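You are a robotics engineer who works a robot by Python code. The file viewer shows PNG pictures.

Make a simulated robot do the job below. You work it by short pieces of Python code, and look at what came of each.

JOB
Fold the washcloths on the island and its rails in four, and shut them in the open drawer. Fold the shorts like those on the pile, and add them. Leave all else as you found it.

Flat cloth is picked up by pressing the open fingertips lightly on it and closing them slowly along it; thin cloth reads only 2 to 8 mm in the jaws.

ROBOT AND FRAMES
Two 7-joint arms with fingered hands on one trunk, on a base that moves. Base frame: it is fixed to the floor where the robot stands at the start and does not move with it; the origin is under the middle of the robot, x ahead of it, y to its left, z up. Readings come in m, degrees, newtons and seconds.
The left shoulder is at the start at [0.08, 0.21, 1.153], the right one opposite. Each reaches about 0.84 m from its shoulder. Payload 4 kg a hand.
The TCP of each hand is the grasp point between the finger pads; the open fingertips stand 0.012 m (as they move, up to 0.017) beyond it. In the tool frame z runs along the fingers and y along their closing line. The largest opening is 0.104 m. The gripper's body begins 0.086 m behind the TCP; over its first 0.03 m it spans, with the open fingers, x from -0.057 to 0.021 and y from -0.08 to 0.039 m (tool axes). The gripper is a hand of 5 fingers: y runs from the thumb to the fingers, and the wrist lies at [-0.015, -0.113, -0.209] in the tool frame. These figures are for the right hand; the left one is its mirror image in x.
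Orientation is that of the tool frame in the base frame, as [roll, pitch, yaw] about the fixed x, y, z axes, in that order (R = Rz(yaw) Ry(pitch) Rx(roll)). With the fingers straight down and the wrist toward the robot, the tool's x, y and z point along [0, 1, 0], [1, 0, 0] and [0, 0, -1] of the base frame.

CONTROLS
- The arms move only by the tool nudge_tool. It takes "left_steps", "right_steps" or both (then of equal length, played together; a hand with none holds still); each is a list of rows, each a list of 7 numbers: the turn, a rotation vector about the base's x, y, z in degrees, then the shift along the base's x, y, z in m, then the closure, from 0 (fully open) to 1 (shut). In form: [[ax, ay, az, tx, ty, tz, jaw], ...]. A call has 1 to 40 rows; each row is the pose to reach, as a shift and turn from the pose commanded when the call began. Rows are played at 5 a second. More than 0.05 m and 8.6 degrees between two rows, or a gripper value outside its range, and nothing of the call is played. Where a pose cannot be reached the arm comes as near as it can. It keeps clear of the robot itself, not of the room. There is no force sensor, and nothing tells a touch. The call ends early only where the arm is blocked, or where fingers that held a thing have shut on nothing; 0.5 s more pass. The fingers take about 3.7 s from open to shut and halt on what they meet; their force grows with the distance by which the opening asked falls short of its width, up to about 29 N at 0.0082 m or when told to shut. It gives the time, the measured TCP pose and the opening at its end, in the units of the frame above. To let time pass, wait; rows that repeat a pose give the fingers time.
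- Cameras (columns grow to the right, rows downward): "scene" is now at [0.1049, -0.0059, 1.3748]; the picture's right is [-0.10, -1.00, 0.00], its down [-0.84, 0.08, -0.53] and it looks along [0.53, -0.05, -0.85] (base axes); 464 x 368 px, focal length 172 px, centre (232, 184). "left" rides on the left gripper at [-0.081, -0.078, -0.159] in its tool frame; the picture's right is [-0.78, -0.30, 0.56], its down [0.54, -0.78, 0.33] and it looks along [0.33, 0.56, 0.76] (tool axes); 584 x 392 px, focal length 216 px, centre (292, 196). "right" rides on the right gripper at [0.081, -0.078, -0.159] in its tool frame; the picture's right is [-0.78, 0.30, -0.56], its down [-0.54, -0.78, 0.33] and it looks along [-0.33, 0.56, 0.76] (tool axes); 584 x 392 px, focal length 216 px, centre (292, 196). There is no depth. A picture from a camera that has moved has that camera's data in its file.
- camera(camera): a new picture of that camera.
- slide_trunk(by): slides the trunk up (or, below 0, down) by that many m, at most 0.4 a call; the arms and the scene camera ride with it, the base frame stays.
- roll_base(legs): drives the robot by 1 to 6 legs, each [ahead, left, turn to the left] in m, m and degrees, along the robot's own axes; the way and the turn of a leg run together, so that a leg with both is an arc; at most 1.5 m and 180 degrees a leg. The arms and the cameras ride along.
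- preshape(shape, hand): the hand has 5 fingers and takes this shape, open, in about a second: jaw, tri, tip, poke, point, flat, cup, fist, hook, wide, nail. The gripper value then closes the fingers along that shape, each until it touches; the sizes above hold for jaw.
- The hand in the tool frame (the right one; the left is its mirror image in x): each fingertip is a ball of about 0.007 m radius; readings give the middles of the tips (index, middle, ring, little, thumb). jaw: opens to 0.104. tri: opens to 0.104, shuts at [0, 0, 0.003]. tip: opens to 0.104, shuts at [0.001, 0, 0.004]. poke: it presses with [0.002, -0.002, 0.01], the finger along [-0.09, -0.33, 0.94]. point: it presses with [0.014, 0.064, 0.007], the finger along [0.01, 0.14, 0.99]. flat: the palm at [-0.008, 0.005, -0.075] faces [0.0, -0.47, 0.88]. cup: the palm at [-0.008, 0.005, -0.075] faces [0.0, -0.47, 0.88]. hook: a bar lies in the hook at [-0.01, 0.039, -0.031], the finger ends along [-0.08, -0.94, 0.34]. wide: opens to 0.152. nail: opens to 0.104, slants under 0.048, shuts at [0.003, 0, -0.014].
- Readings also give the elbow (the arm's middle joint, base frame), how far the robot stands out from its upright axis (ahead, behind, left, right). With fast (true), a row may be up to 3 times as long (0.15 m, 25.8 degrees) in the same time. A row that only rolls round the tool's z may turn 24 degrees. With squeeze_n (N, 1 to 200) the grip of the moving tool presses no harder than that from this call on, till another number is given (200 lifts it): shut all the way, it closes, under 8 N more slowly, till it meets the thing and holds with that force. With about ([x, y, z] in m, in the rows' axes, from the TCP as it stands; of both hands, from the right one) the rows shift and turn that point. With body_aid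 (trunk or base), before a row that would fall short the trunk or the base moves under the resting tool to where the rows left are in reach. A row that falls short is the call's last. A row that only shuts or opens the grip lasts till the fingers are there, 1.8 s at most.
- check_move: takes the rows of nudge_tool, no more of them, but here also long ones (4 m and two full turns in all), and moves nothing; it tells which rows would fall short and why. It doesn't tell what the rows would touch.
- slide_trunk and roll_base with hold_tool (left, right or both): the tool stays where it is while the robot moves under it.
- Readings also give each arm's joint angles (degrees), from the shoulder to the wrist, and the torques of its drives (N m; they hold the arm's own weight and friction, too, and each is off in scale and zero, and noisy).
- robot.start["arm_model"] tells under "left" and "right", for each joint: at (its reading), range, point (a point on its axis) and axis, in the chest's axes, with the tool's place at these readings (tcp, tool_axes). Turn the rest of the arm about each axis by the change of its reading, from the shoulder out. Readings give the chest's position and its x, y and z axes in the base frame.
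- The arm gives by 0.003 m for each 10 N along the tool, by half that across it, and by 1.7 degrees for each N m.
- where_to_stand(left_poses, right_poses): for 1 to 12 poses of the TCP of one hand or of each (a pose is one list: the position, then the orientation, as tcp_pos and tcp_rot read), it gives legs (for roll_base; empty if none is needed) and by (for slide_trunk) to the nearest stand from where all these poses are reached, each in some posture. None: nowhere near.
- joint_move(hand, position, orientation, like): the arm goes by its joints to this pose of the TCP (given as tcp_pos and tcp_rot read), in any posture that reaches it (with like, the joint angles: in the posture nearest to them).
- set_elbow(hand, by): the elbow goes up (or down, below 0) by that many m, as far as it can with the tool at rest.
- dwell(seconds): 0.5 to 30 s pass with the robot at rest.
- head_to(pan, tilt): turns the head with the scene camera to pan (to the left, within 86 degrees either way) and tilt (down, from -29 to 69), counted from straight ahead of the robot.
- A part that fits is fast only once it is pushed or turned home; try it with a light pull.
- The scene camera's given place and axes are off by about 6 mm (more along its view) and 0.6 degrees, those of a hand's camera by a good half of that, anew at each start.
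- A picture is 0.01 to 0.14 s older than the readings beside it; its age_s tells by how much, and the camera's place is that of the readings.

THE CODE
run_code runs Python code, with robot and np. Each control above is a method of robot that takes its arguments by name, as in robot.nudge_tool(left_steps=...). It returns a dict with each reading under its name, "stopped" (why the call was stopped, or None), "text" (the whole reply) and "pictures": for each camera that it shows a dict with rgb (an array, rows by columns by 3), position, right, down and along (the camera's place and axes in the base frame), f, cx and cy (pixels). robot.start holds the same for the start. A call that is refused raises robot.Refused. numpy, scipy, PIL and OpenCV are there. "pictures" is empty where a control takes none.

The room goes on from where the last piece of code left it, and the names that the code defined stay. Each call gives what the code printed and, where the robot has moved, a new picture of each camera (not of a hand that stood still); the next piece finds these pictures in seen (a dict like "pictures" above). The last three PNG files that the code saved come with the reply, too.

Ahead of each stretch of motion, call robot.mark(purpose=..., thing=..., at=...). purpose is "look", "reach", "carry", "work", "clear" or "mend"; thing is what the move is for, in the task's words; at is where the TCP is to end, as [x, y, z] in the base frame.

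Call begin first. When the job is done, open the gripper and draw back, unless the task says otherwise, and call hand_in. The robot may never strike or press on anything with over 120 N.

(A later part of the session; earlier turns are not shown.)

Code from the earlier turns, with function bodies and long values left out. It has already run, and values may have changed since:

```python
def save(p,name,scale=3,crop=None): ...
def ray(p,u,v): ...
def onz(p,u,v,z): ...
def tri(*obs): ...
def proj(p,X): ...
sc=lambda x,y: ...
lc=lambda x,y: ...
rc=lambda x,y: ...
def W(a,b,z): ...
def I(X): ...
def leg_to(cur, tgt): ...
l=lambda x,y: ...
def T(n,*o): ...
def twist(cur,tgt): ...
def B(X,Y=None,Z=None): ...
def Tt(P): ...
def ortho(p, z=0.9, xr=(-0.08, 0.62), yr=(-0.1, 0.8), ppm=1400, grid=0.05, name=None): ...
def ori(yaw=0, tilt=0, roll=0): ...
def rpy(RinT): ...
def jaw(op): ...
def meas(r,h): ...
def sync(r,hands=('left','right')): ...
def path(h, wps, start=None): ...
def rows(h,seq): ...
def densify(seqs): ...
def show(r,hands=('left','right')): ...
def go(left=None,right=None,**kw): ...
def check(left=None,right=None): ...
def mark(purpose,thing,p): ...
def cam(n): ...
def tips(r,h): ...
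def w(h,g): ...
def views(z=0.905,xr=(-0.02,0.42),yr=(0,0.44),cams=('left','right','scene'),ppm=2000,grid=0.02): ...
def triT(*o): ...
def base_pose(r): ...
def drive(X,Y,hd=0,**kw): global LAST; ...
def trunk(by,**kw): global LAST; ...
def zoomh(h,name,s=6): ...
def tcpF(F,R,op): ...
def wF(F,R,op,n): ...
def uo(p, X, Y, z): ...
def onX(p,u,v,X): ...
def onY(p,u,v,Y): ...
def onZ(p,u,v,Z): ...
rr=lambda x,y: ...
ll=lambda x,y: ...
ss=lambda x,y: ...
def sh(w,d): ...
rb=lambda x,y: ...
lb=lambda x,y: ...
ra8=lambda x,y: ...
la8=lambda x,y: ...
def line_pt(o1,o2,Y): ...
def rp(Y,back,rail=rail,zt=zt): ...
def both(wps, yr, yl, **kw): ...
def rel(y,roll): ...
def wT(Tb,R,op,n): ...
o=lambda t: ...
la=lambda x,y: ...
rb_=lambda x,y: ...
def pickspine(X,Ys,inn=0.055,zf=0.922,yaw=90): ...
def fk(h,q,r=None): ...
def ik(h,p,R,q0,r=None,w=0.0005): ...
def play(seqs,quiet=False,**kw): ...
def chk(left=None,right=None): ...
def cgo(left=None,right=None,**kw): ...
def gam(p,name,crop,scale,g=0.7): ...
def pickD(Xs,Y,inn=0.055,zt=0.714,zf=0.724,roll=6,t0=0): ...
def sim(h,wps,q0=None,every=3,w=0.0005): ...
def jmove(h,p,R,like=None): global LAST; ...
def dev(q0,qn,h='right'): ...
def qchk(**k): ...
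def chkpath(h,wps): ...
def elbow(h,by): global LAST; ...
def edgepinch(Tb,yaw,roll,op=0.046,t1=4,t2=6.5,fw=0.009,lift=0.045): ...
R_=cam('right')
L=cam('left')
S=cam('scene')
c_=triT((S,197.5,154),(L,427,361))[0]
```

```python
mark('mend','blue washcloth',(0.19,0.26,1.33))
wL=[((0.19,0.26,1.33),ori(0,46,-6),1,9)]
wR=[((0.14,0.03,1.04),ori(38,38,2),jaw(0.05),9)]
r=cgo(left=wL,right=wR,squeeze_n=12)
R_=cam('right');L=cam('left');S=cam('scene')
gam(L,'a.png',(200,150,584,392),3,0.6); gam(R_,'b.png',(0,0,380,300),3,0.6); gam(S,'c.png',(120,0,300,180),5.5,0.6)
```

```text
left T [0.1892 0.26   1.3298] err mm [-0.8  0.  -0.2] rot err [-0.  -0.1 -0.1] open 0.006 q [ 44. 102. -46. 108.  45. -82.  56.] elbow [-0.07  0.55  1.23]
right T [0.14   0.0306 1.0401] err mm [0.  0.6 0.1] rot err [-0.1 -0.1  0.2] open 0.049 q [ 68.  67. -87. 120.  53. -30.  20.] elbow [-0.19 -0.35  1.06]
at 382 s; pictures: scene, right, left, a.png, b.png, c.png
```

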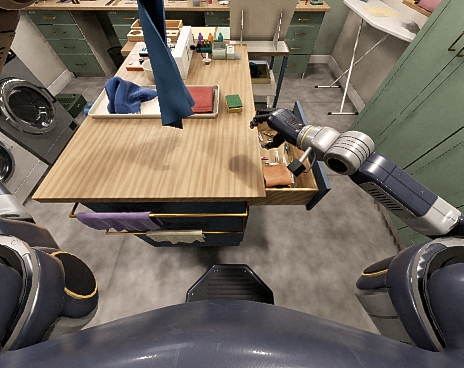

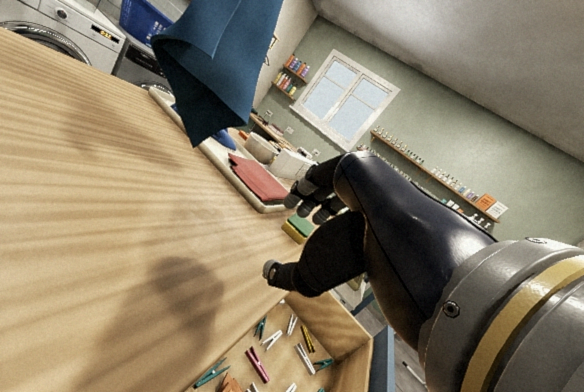

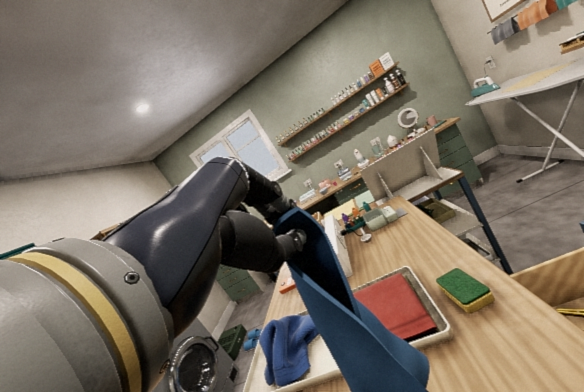

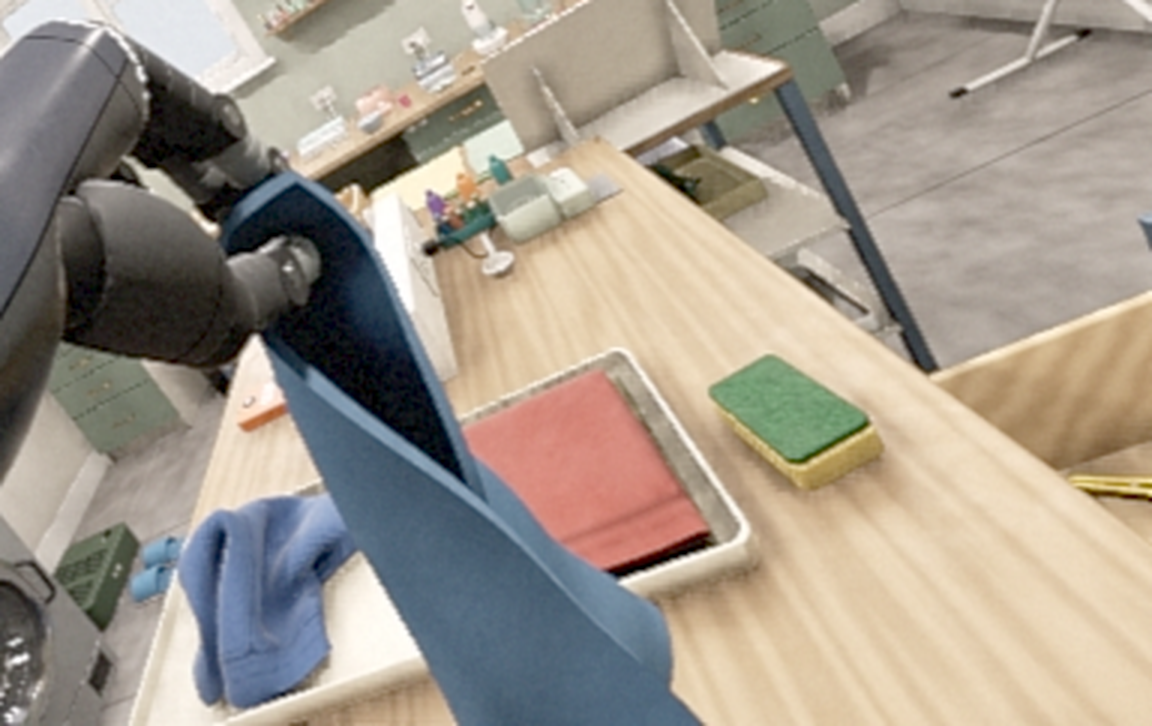

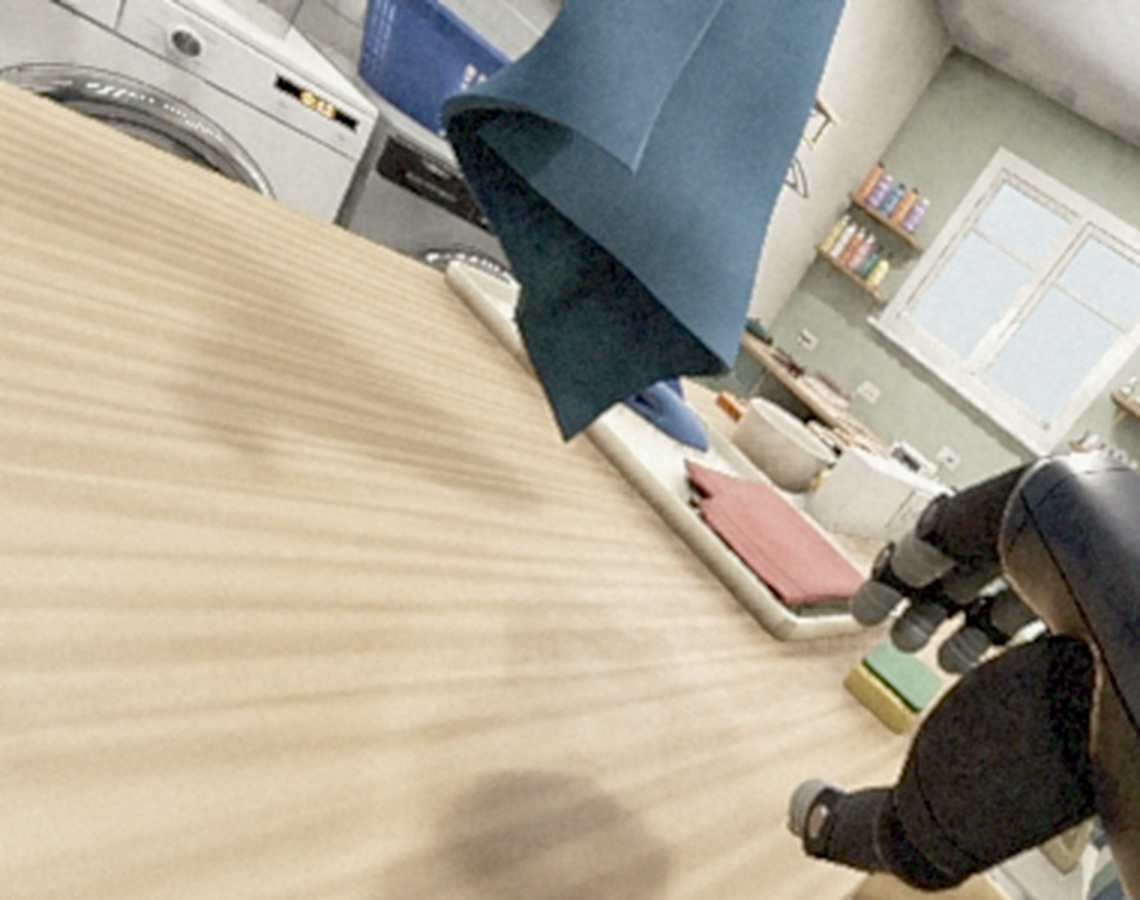

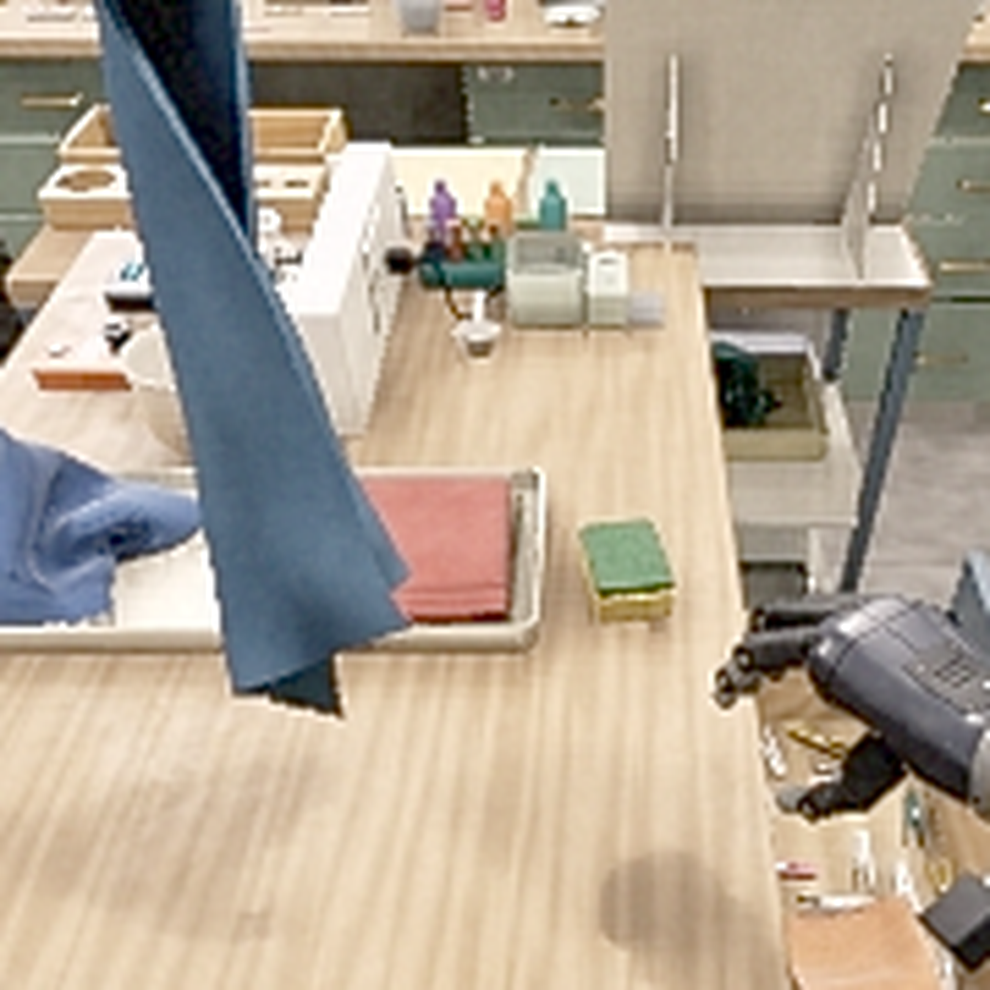

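```python
print('c',triT((S,120+411/5.5,624/5.5),(R_,635/3,171/3)))
print('P',triT((S,120+408/5.5,578/5.5),(R_,730/3,370/3)))
print('b',triT((S,120+343/5.5,716/5.5),(R_,566/3,440/3)))
print('Q',triT((S,120+234/5.5,693/5.5),(R_,445/3,110/3)))
# epipolar samples along the flap's bottom edge and the d-c edge
def epi(pa,ua,va,pb,poly):
    best=None
    poly=np.array(poly,float)
    for i in range(len(poly)-1):
        for s_ in np.linspace(0,1,30):
            uv=poly[i]*(1-s_)+poly[i+1]*s_; x,e_=triT((pa,ua,va),(pb,*uv))
            if best is None or e_[0]<best[1]: best=(x,e_[0])
    return best
for uv in ((600,146),(550,115),(490,100)):
    print('bottom',epi(R_,uv[0]/3,uv[1]/3,S,[(120+x/5.5,y/5.5) for x,y in ((411,624),(335,652),(280,678),(234,693))]))
for uv in ((660,105),(690,45),(720,2)):
    print('edge',epi(R_,uv[0]/3,uv[1]/3,S,[(120+x/5.5,y/5.5) for x,y in ((411,624),(375,560),(340,480),(300,360),(250,245))]))
print(Tt(R_['position']))
```

```text
c (array([0.133, 0.213, 1.118]), [0.0023, 0.0023])
P (array([0.251, 0.235, 1.066]), [0.0004, 0.0004])
b (array([0.237, 0.294, 0.975]), [0.0031, 0.0031])
Q (array([0.12 , 0.3  , 1.092]), [0.0015, 0.0015])
bottom (array([0.129, 0.231, 1.116]), 0.0001)
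bottom (array([0.121, 0.249, 1.114]), 0.0)
bottom (array([0.116, 0.274, 1.105]), 0.0001)
edge (array([0.129, 0.215, 1.138]), 0.0)
edge (array([0.135, 0.223, 1.16 ]), 0.0001)
edge (array([0.141, 0.229, 1.177]), 0.0)
[-0.0342 -0.0093  1.118 ]
at 382 s; pictures: none, as the robot has not moved
```

```python
Rg=ori(10,0,75); zg=Rg.apply([0,0,1]); Pg=np.array((0.130,0.233,1.134)); print(zg)
wA=[((0.14,0.10,1.11),ori(24,16,42),jaw(0.05),6),(Pg-0.06*zg,Rg,jaw(0.05),6),(Pg,Rg,jaw(0.046),5)]
wB=[((0.14,0.17,1.15),ori(6,10,55),1,6),((0.15,0.07,1.18),ori(0,28,22),1,8),((0.15,0.03,1.17),ori(0,30,8),1,4)]
q=sim('right',wA+wB)
print(chkpath('right',wA+wB+[((0.29,0.02,1.0),ori(0,24,8),1,8),((0.13,0.02,0.92),ori(0,35,8),1,8)]))
```

```text
[-0.1677  0.9513 -0.2588]
[0.14 0.06 1.07] [ 59.  75. -79. 112.  79. -36.  23.] 0.0 elb [-0.15 -0.35  1.1 ] wr [ 0.02 -0.12  1.18]
[0.14 0.1  1.11] [ 49.  79. -72. 102.  96. -45.  31.] 0.0 elb [-0.1  -0.33  1.12] wr [ 0.07 -0.1   1.22]
[0.14 0.14 1.14] [ 45.  78. -72. 101.  96. -39.  49.] 0.0 elb [-0.09 -0.31  1.11] wr [ 0.07 -0.08  1.21]
[0.14 0.18 1.15] [ 41.  75. -75. 102.  88. -30.  71.] 0.0 elb [-0.07 -0.3   1.09] wr [ 0.06 -0.05  1.19]
[0.13 0.22 1.14] [ 34.  74. -76. 102.  74. -28.  84.] 0.0 elb [-0.05 -0.27  1.09] wr [ 0.06 -0.    1.18]
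[0.13 0.23 1.13] [ 31.  75. -76. 103.  65. -31.  90.] 0.0 elb [-0.04 -0.26  1.09] wr [0.05 0.01 1.18]
[0.14 0.2  1.14] [ 36.  82. -75. 106.  64. -37.  88.] 0.0 elb [-0.05 -0.28  1.13] wr [ 0.04 -0.01  1.22]
[0.14 0.16 1.15] [ 40.  89. -73. 109.  64. -44.  87.] 0.0 elb [-0.06 -0.3   1.16] wr [ 0.02 -0.02  1.25]
[0.15 0.12 1.17] [ 43.  97. -71. 113.  60. -53.  88.] 0.0 elb [-0.08 -0.31  1.21] wr [-0.01 -0.03  1.28]
[0.15 0.08 1.18] [ 46. 105. -70. 116.  56. -60.  88.] 0.0 elb [-0.09 -0.32  1.25] wr [-0.03 -0.03  1.29]
[0.15 0.04 1.17] [ 48. 110. -71. 119.  54. -67.  87.] 0.0 elb [-0.11 -0.32  1.27] wr [-0.05 -0.02  1.29]
[0.15 0.03 1.17] [ 47. 114. -73. 120.  53. -71.  87.] 0.0 elb [-0.11 -0.31  1.29] wr [-0.05 -0.01  1.29]
(True, 'every row is in reach\nright fingertips at the last pose, as now bent (base frame): [[0.748, 0.206, 0.936], [0.732, 0.201, 0.934], [0.715, 0.')
at 384 s; pictures: scene
```

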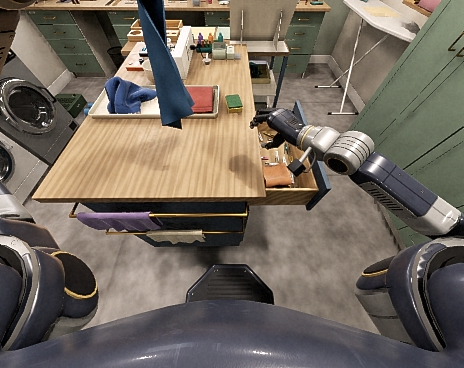

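```python
mark('mend','blue washcloth',Pg)
r=go(right=wA[:1]+[(Pg-0.05*zg,Rg,jaw(0.05),7)],squeeze_n=12)
R_=cam('right');L=cam('left');S=cam('scene')
gam(R_,'b.png',(100,60,400,340),3.5,0.6); gam(S,'c.png',(140,50,260,150),8,0.6)
for P_ in ((0.133,0.213,1.118),): print(proj(R_,B(*P_)),proj(S,B(*P_)))
```

```text
right T [0.1389 0.1856 1.1469] err mm [ 0.5  0.2 -0. ] rot err [ 0.2 -0.1  0. ] open 0.049 q [ 40.  78. -78. 103.  87. -26.  75.] elbow [-0.07 -0.3   1.11]
[286.6363 251.7142] [194.2111 114.049 ]
at 387 s; pictures: scene, right, b.png, c.png
```

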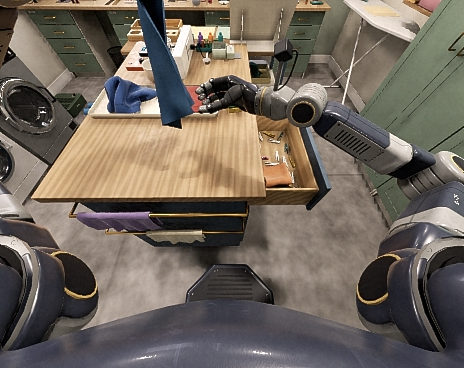

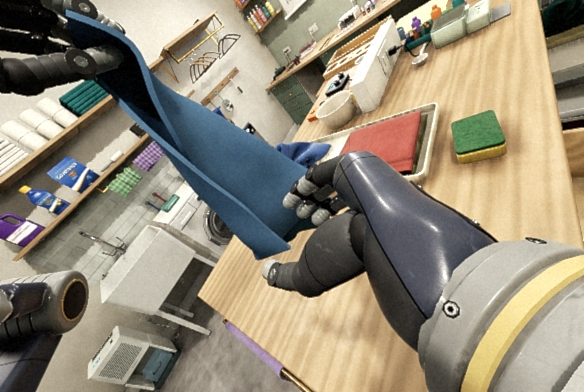

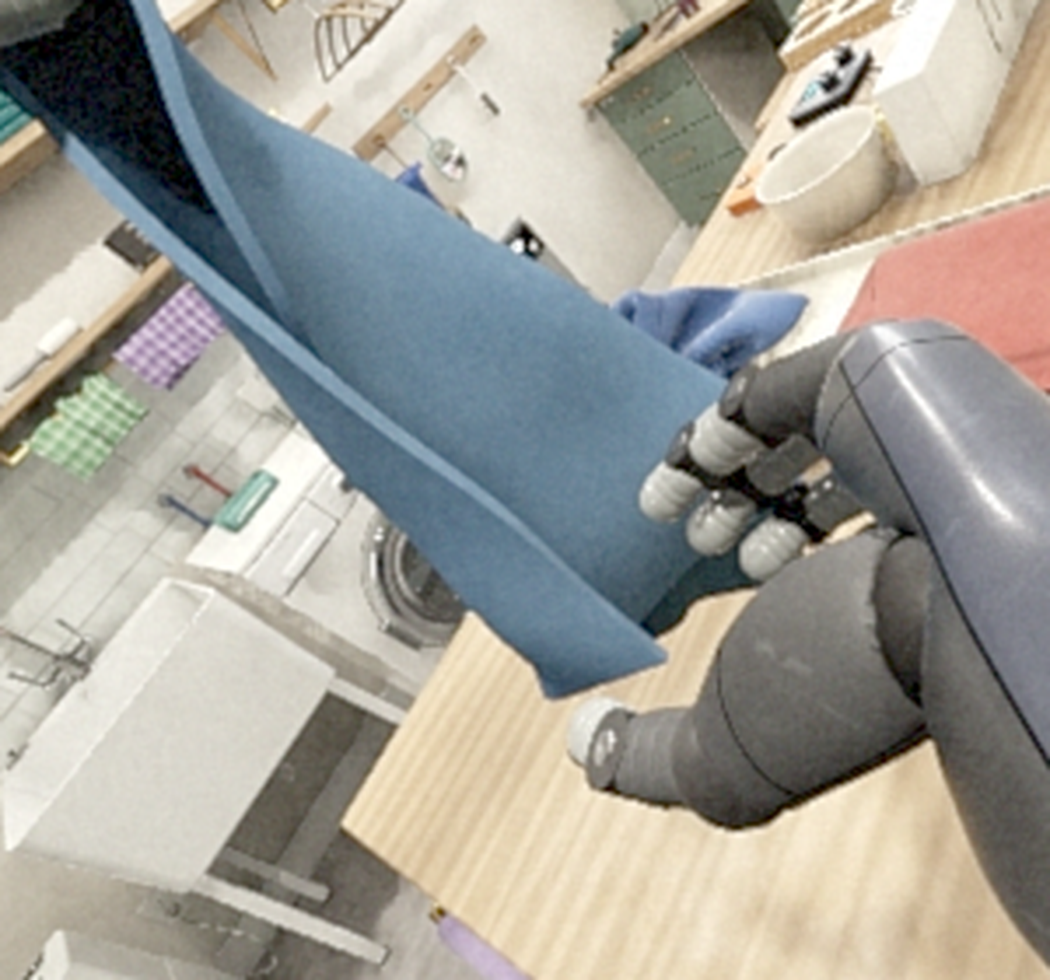

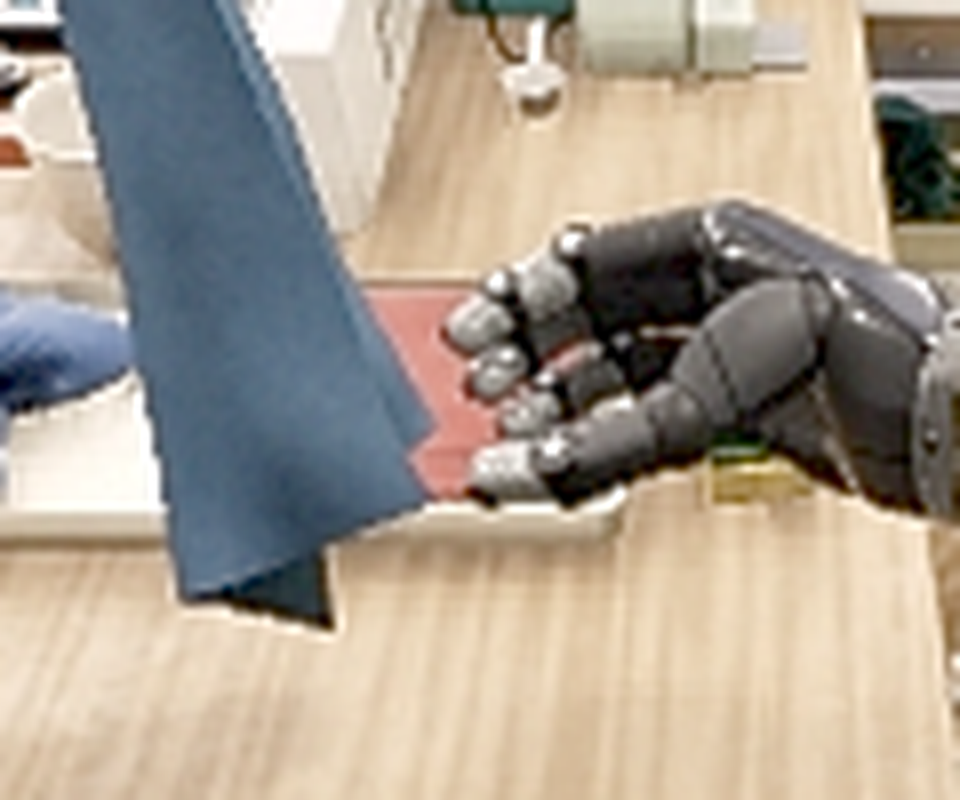

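```python
Pg2=Pg+[0.001,0,0]
r=go(right=[(Pg2,Rg,jaw(0.04),5),(Pg2,Rg,jaw(0.006),6),(Pg2,Rg,1,2),(None,None,1,1)],squeeze_n=12)
R_=cam('right');S=cam('scene')
gam(R_,'b.png',(100,60,400,340),3.5,0.6); gam(S,'c.png',(140,50,260,150),8,0.6)
```

```text
right T [0.1317 0.2334 1.1337] err mm [ 0.7  0.4 -0.3] rot err [ 0.1 -0.2 -0.1] open 0.009 q [ 32.  77. -80. 102.  68. -25.  91.] elbow [-0.05 -0.26  1.1 ]
at 393 s; pictures: scene, right, b.png, c.png
```

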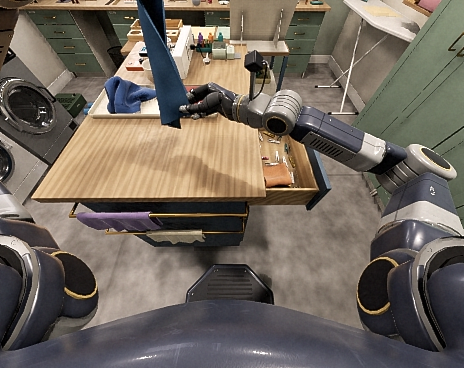

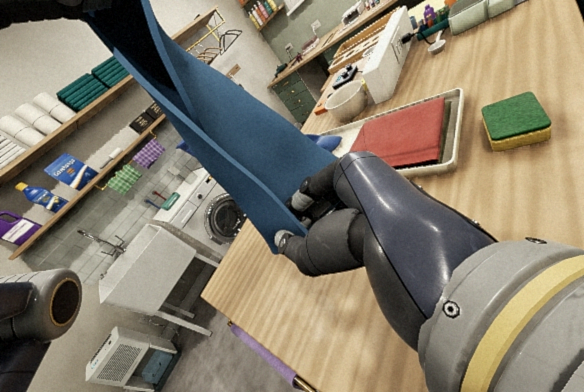

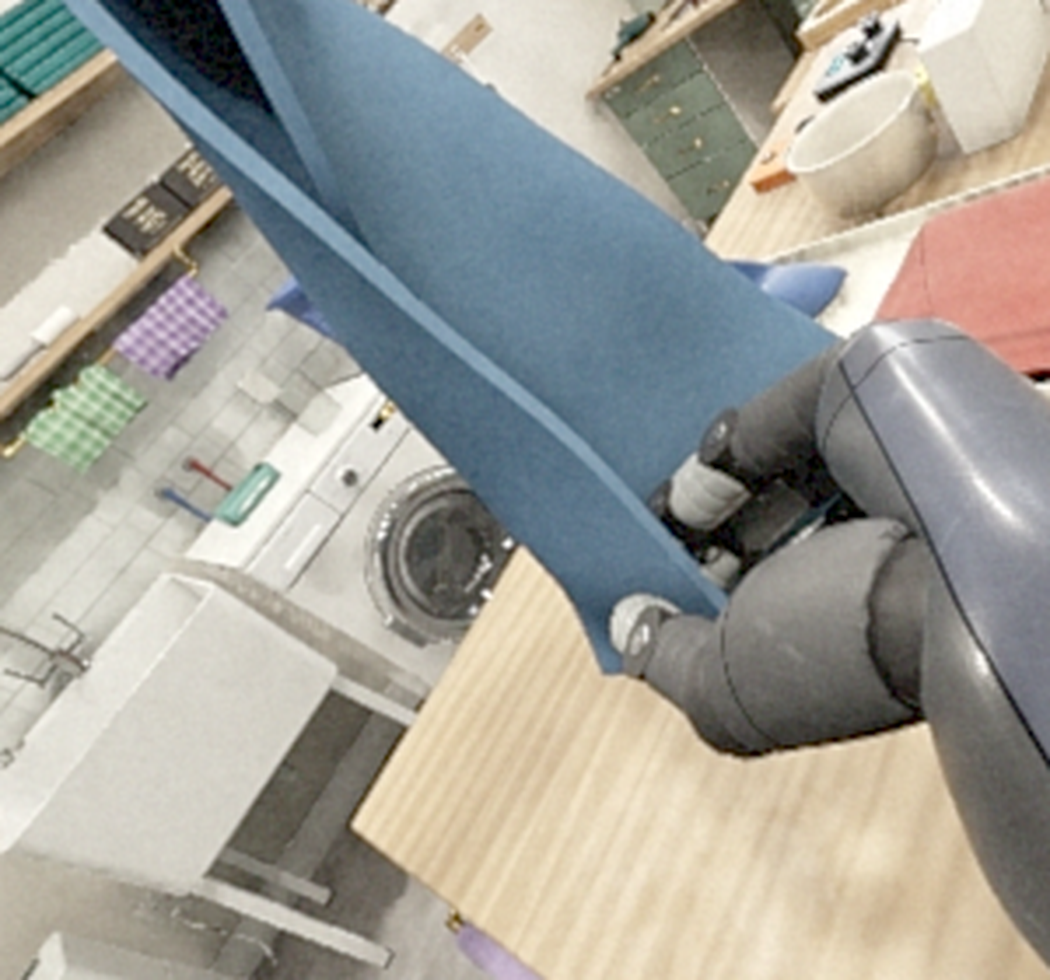

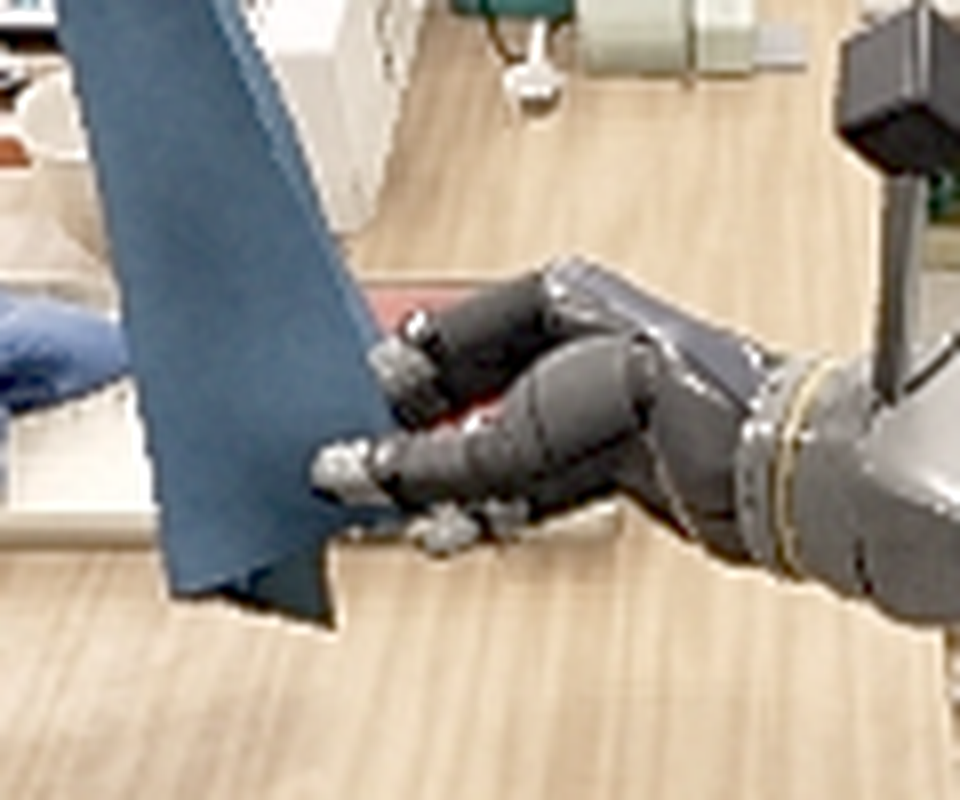

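```python
mark('mend','blue washcloth',(0.15,0.032,1.19))
wL=[((0.18,0.26,1.29),ori(-4,42,-6),1,6),((0.165,0.25,1.24),ori(-8,37,-7),1,6),((0.15,0.235,1.19),ori(-10,32,-8),1,6)]
wR=[((0.138,0.155,1.135),ori(6,10,55),1,6),((0.145,0.08,1.16),ori(3,22,30),1,6),((0.15,0.032,1.19),ori(0,32,8),1,6)]
r=cgo(left=wL,right=wR,squeeze_n=12)
R_=cam('right');L=cam('left');S=cam('scene')
gam(L,'a.png',(200,50,584,392),3,0.6); gam(R_,'b.png',(0,40,380,392),3,0.6); gam(S,'c.png',(140,20,320,200),5.5,0.6)
```

```text
left T [0.1497 0.234  1.1898] err mm [-0.3 -1.  -0.2] rot err [-0.  -0.   0.1] open 0.0057 q [ 49.  86. -53. 121.  52. -79.  55.] elbow [-0.09  0.56  1.14]
right T [0.1497 0.0344 1.1897] err mm [-0.3  2.4 -0.3] rot err [0.2 0.1 0.4] open 0.0063 q [ 42. 101. -63. 120.  48. -84.  77.] elbow [-0.07 -0.3   1.23]
at 398 s; pictures: scene, right, left, a.png, b.png, c.png
```

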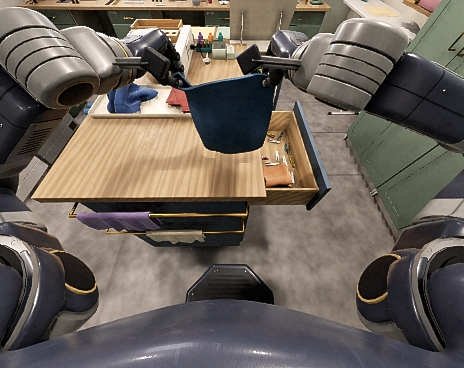

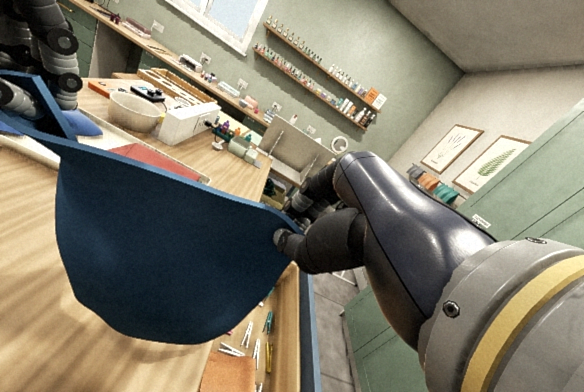

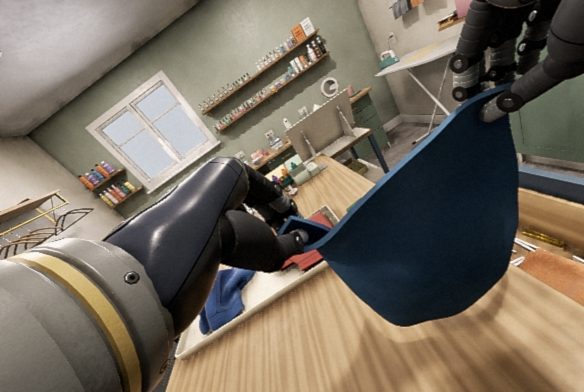

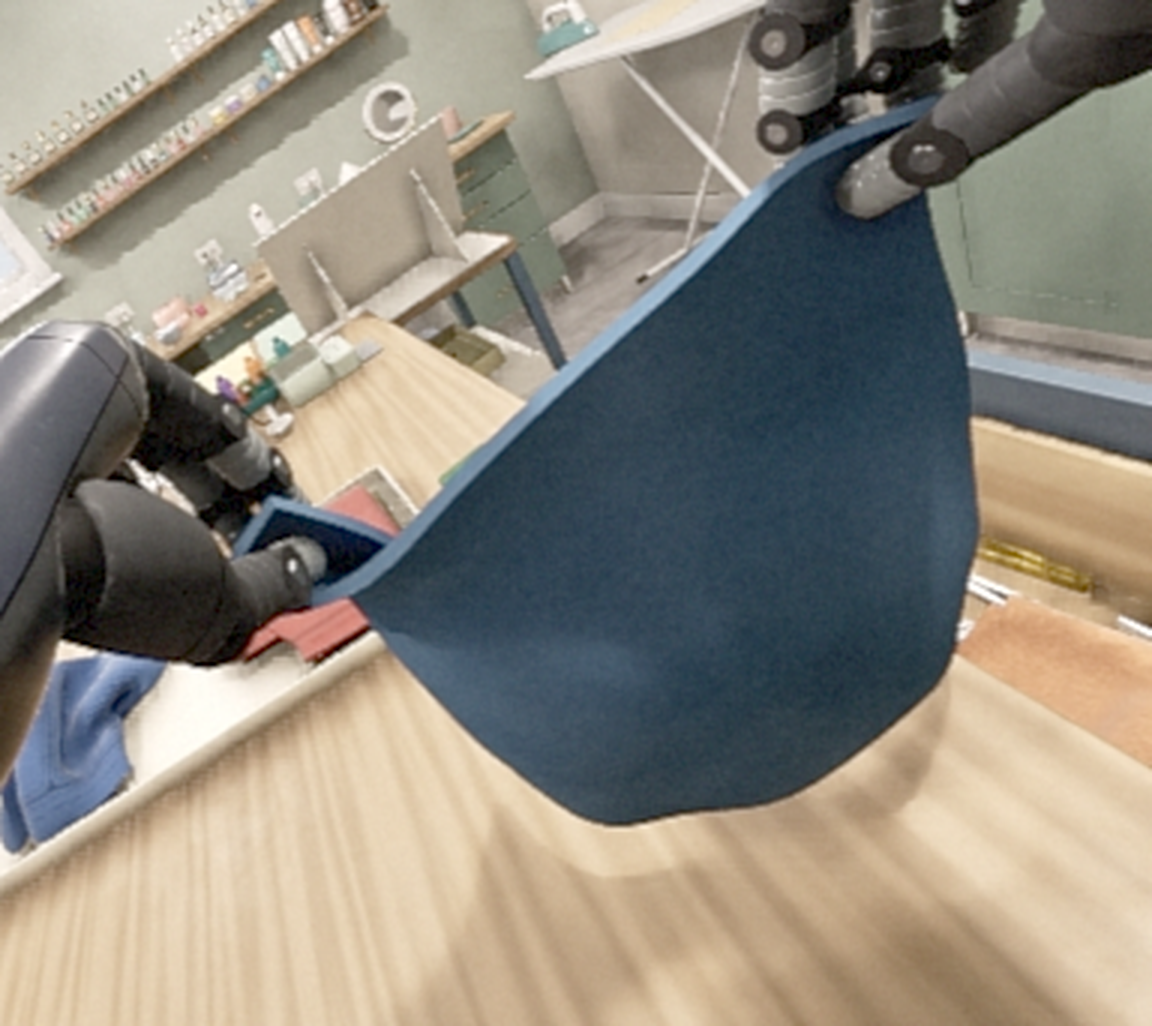

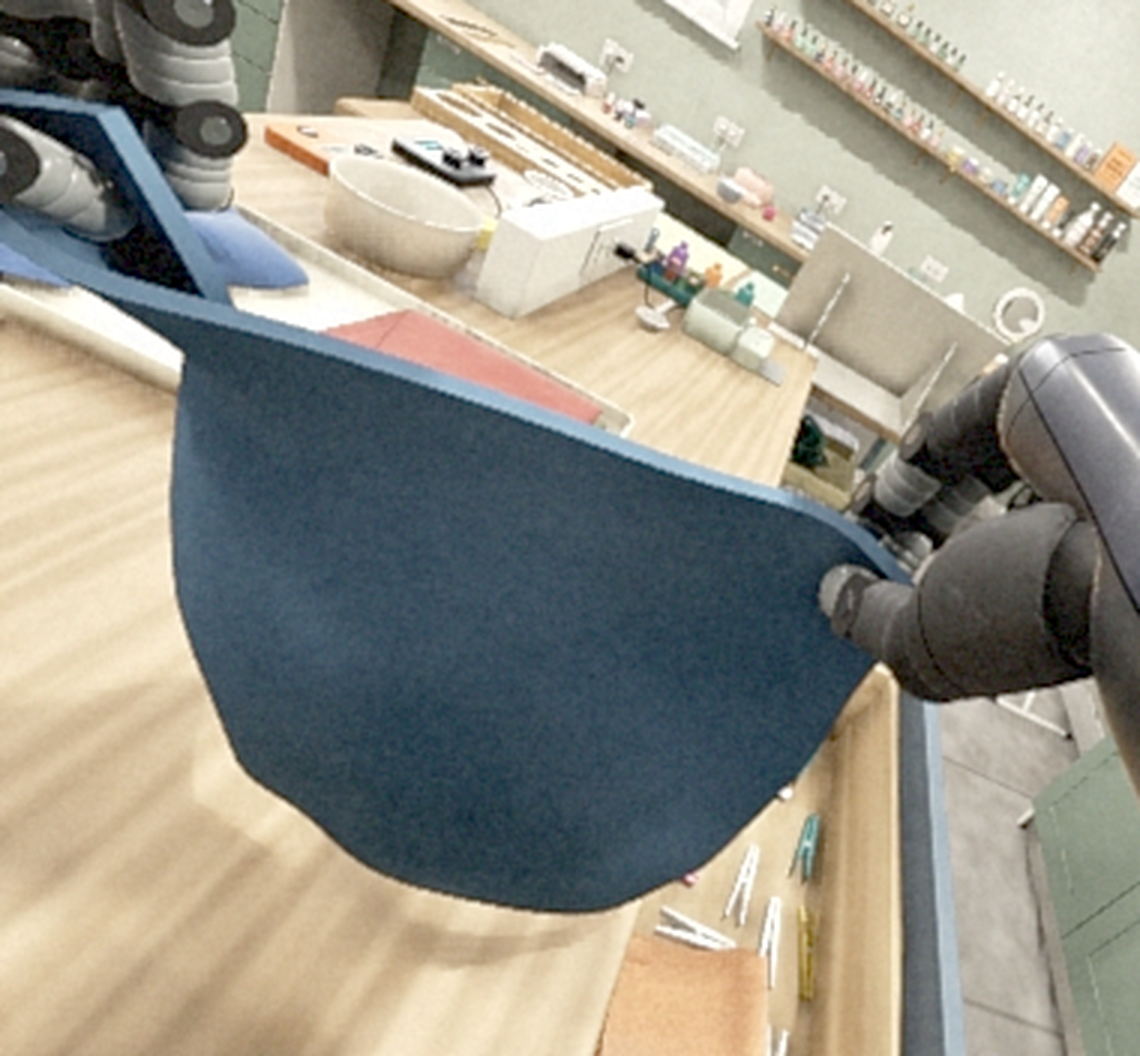

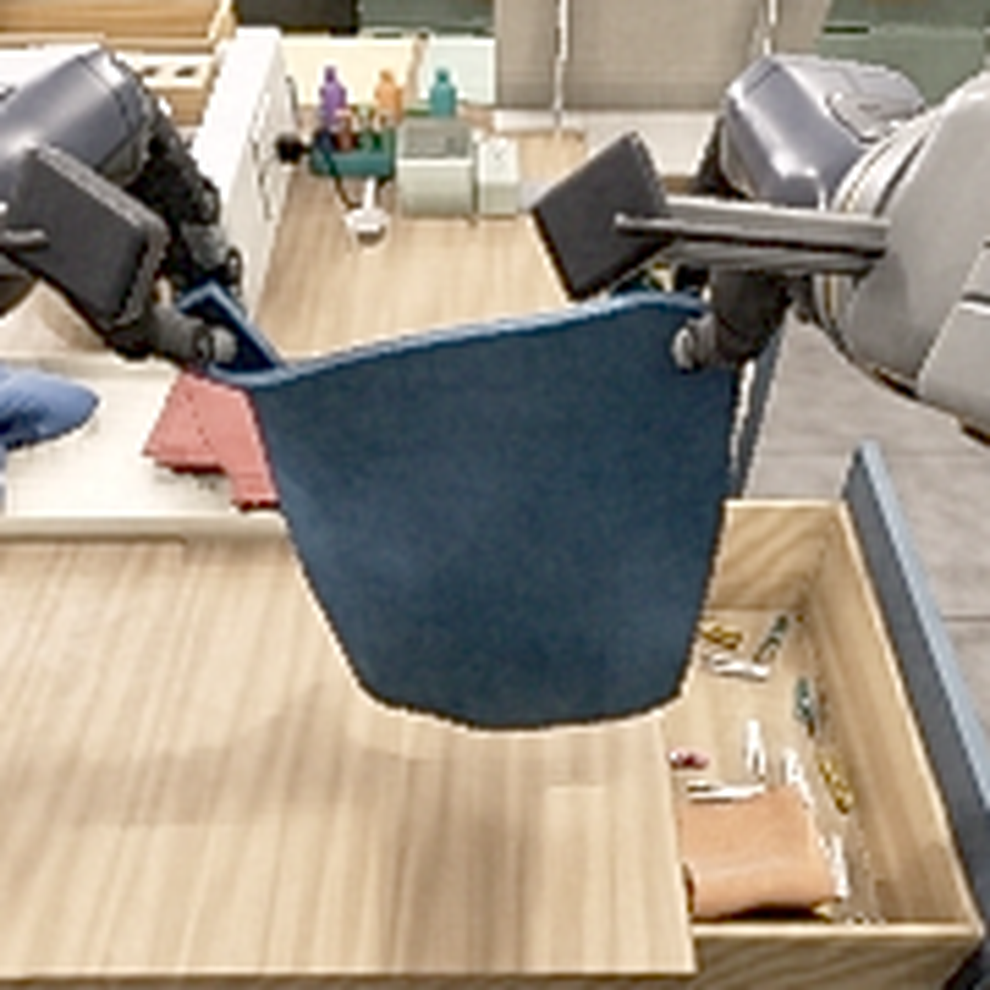

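```python
mark('mend','blue washcloth',(0.065,0.005,0.925))
seq=[(0.25,1.18,34,6),(0.295,1.145,34,5),(0.27,1.105,30,4),(0.19,1.04,26,6),(0.11,0.975,22,6),(0.065,0.928,20,6)]
wL=[((X,0.204+0.02*(i==0)+0.006*(i==1),Z),ori(0,t,-8),1,n) for i,(X,Z,t,n) in enumerate(seq)]
wR=[((X,0.005+0.02*(i==0)+0.006*(i==1),Z),ori(4,t,8),1,n) for i,(X,Z,t,n) in enumerate(seq)]
r=cgo(left=wL,right=wR,squeeze_n=12)
R_=cam('right');L=cam('left');S=cam('scene')
gam(L,'a.png',(200,0,584,340),3,0.6); gam(R_,'b.png',(0,0,380,340),3,0.6); ortho(S,0.905,(0.0,0.40),(-0.08,0.32),2000,0.02,'c.png')
```

```text
left T [0.0644 0.2042 0.9288] err mm [-0.6  0.2  0.8] rot err [-0.2 -0.2  0.1] open 0.0057 q [  52.   56. -108.  133.   -2.  -84.   82.] elbow [-0.13  0.54  1.01]
right T [0.0652 0.0053 0.9279] err mm [ 0.2  0.3 -0.1] rot err [ 0.1 -0.3  0. ] open 0.0063 q [  64.   63. -112.  134.    3.  -69.   79.] elbow [-0.18 -0.34  1.05]
at 406 s; pictures: scene, right, left, a.png, b.png, c.png
```

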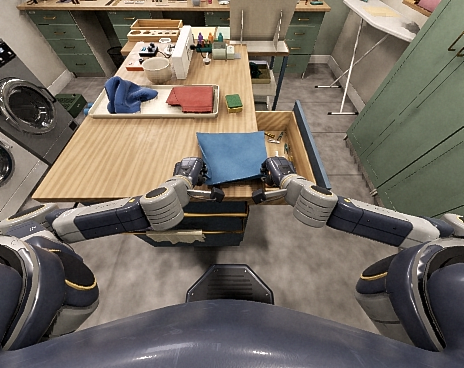

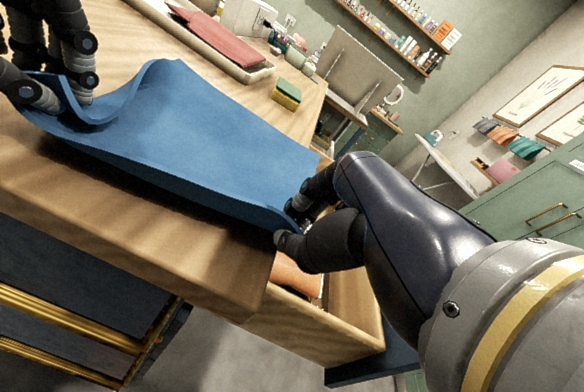

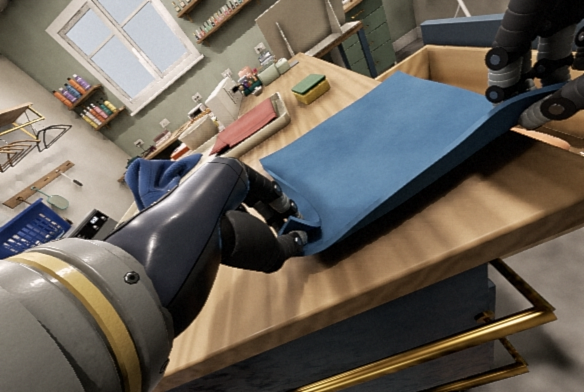

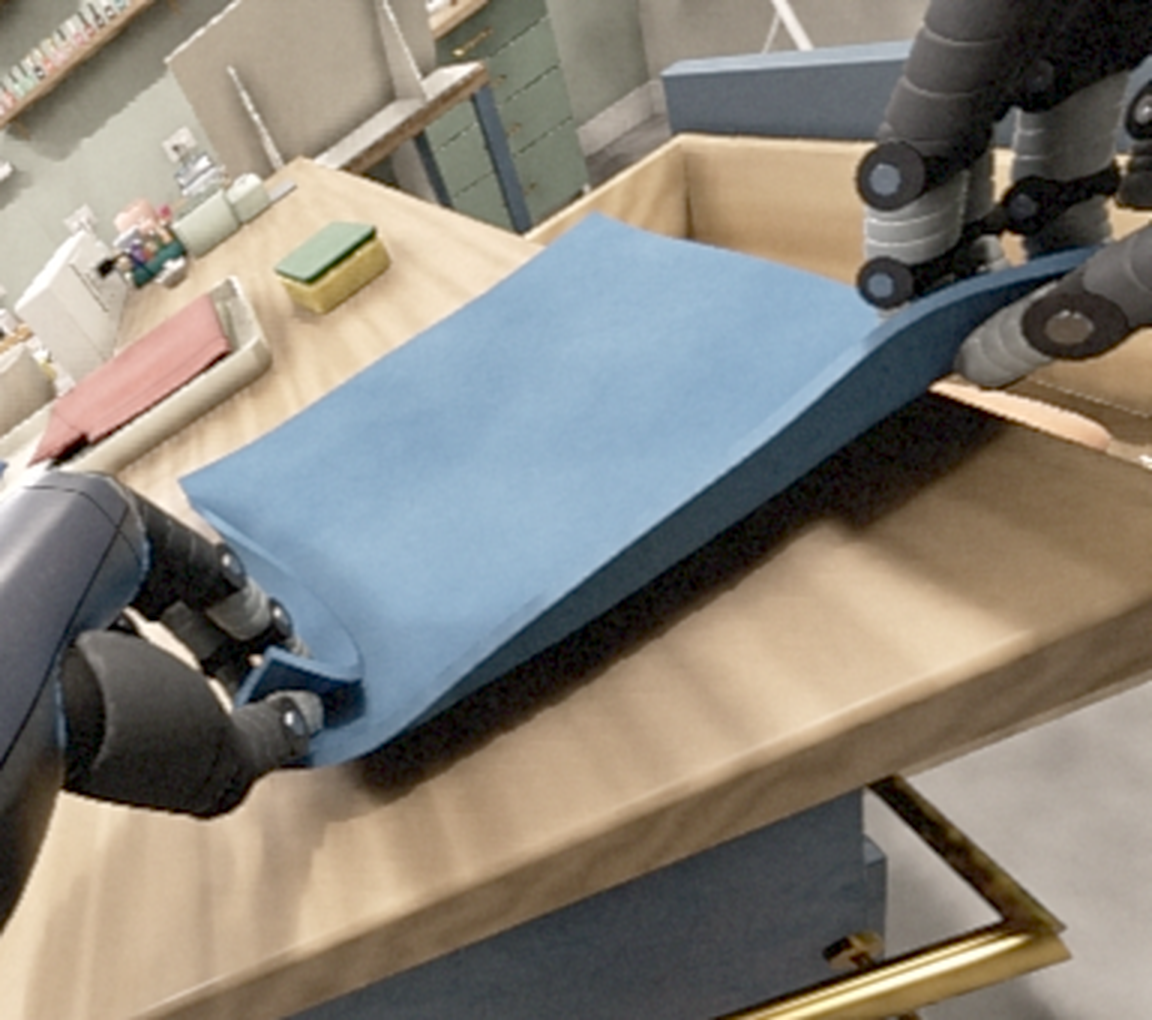

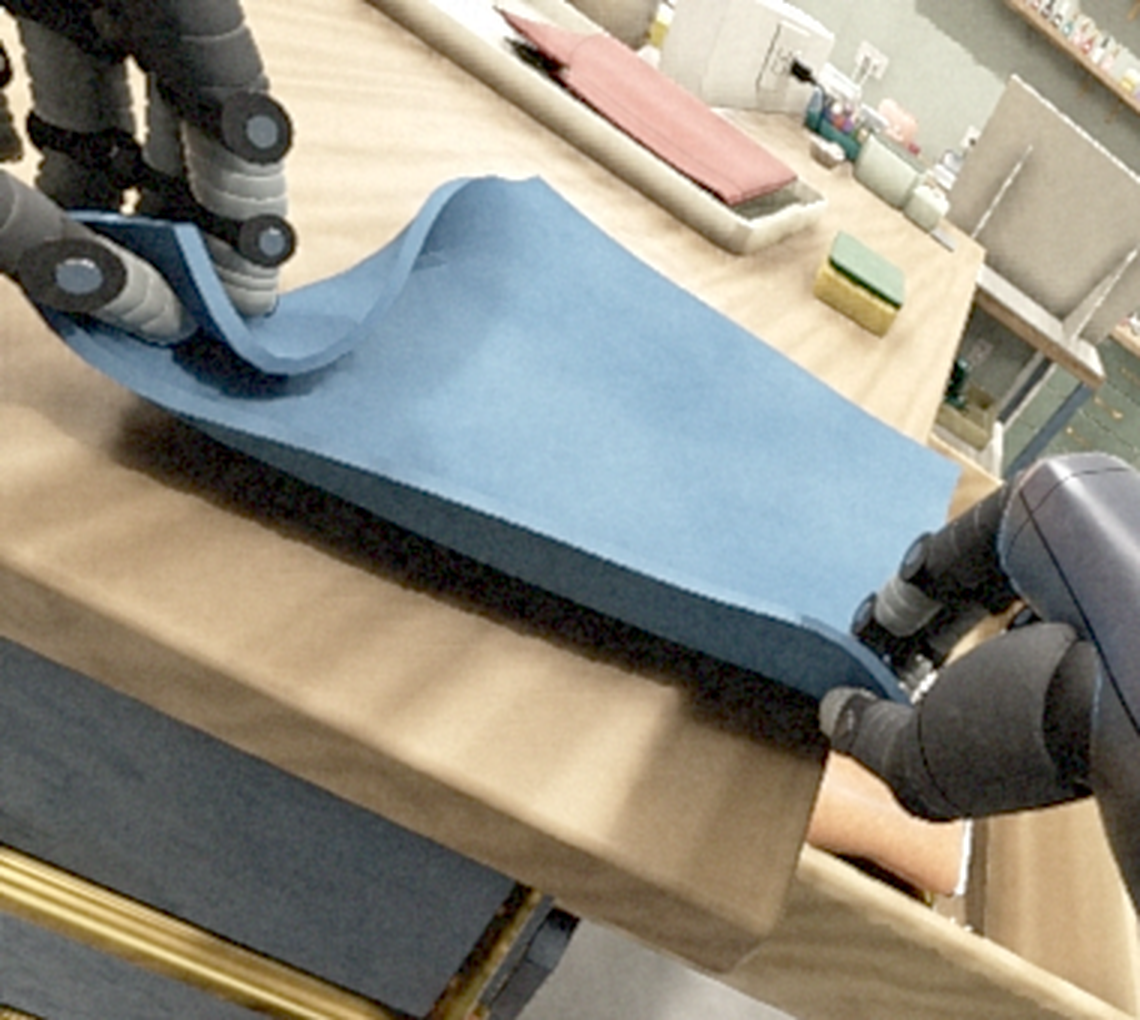

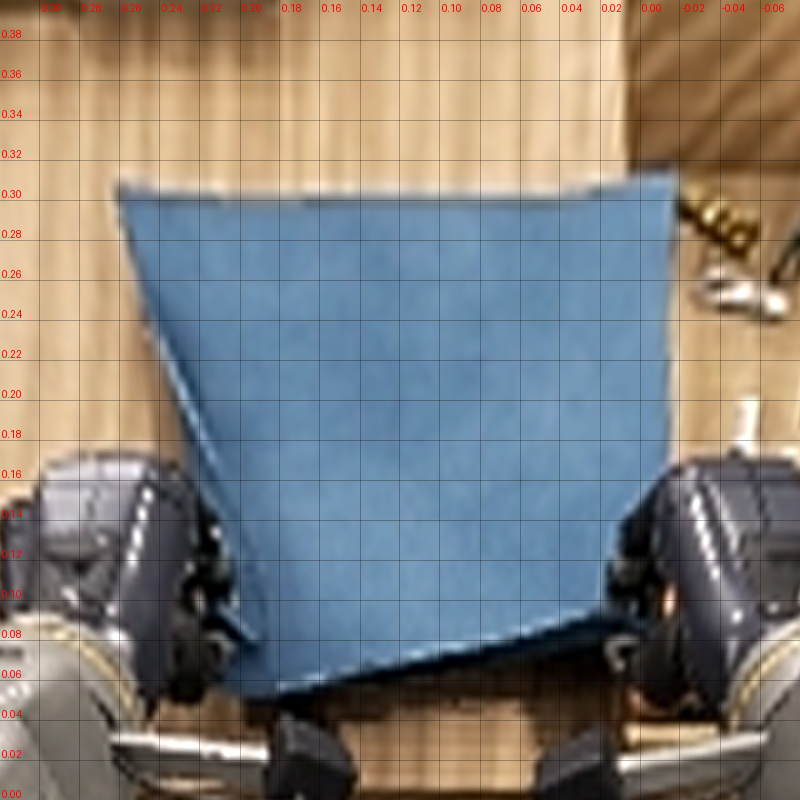

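```python
wL=[((0.06,0.208,0.931),ori(0,20,-8),jaw(0.018),3),((0.056,0.235,0.933),ori(0,18,-8),jaw(0.03),4),((0.056,0.28,0.934),ori(0,14,-8),jaw(0.04),4),((0.06,0.285,0.975),ori(0,10,-4),jaw(0.046),4)]
r=cgo(left=wL,squeeze_n=12)
R_=cam('right');L=cam('left');S=cam('scene')
ortho(L,0.905,(0.0,0.36),(-0.04,0.32),2400,0.02,'a.png'); gam(R_,'b.png',(0,0,380,340),3,0.6); ortho(S,0.905,(0.0,0.36),(-0.04,0.32),2400,0.02,'c.png')
```

```text
left T [0.0588 0.2848 0.9751] err mm [-1.2 -0.2  0.1] rot err [0.  0.  0.1] open 0.045 q [ 64.  76. -90. 137.  37. -81.  73.] elbow [-0.16  0.6   1.1 ]
at 410 s; pictures: scene, left, a.png, b.png, c.png
```

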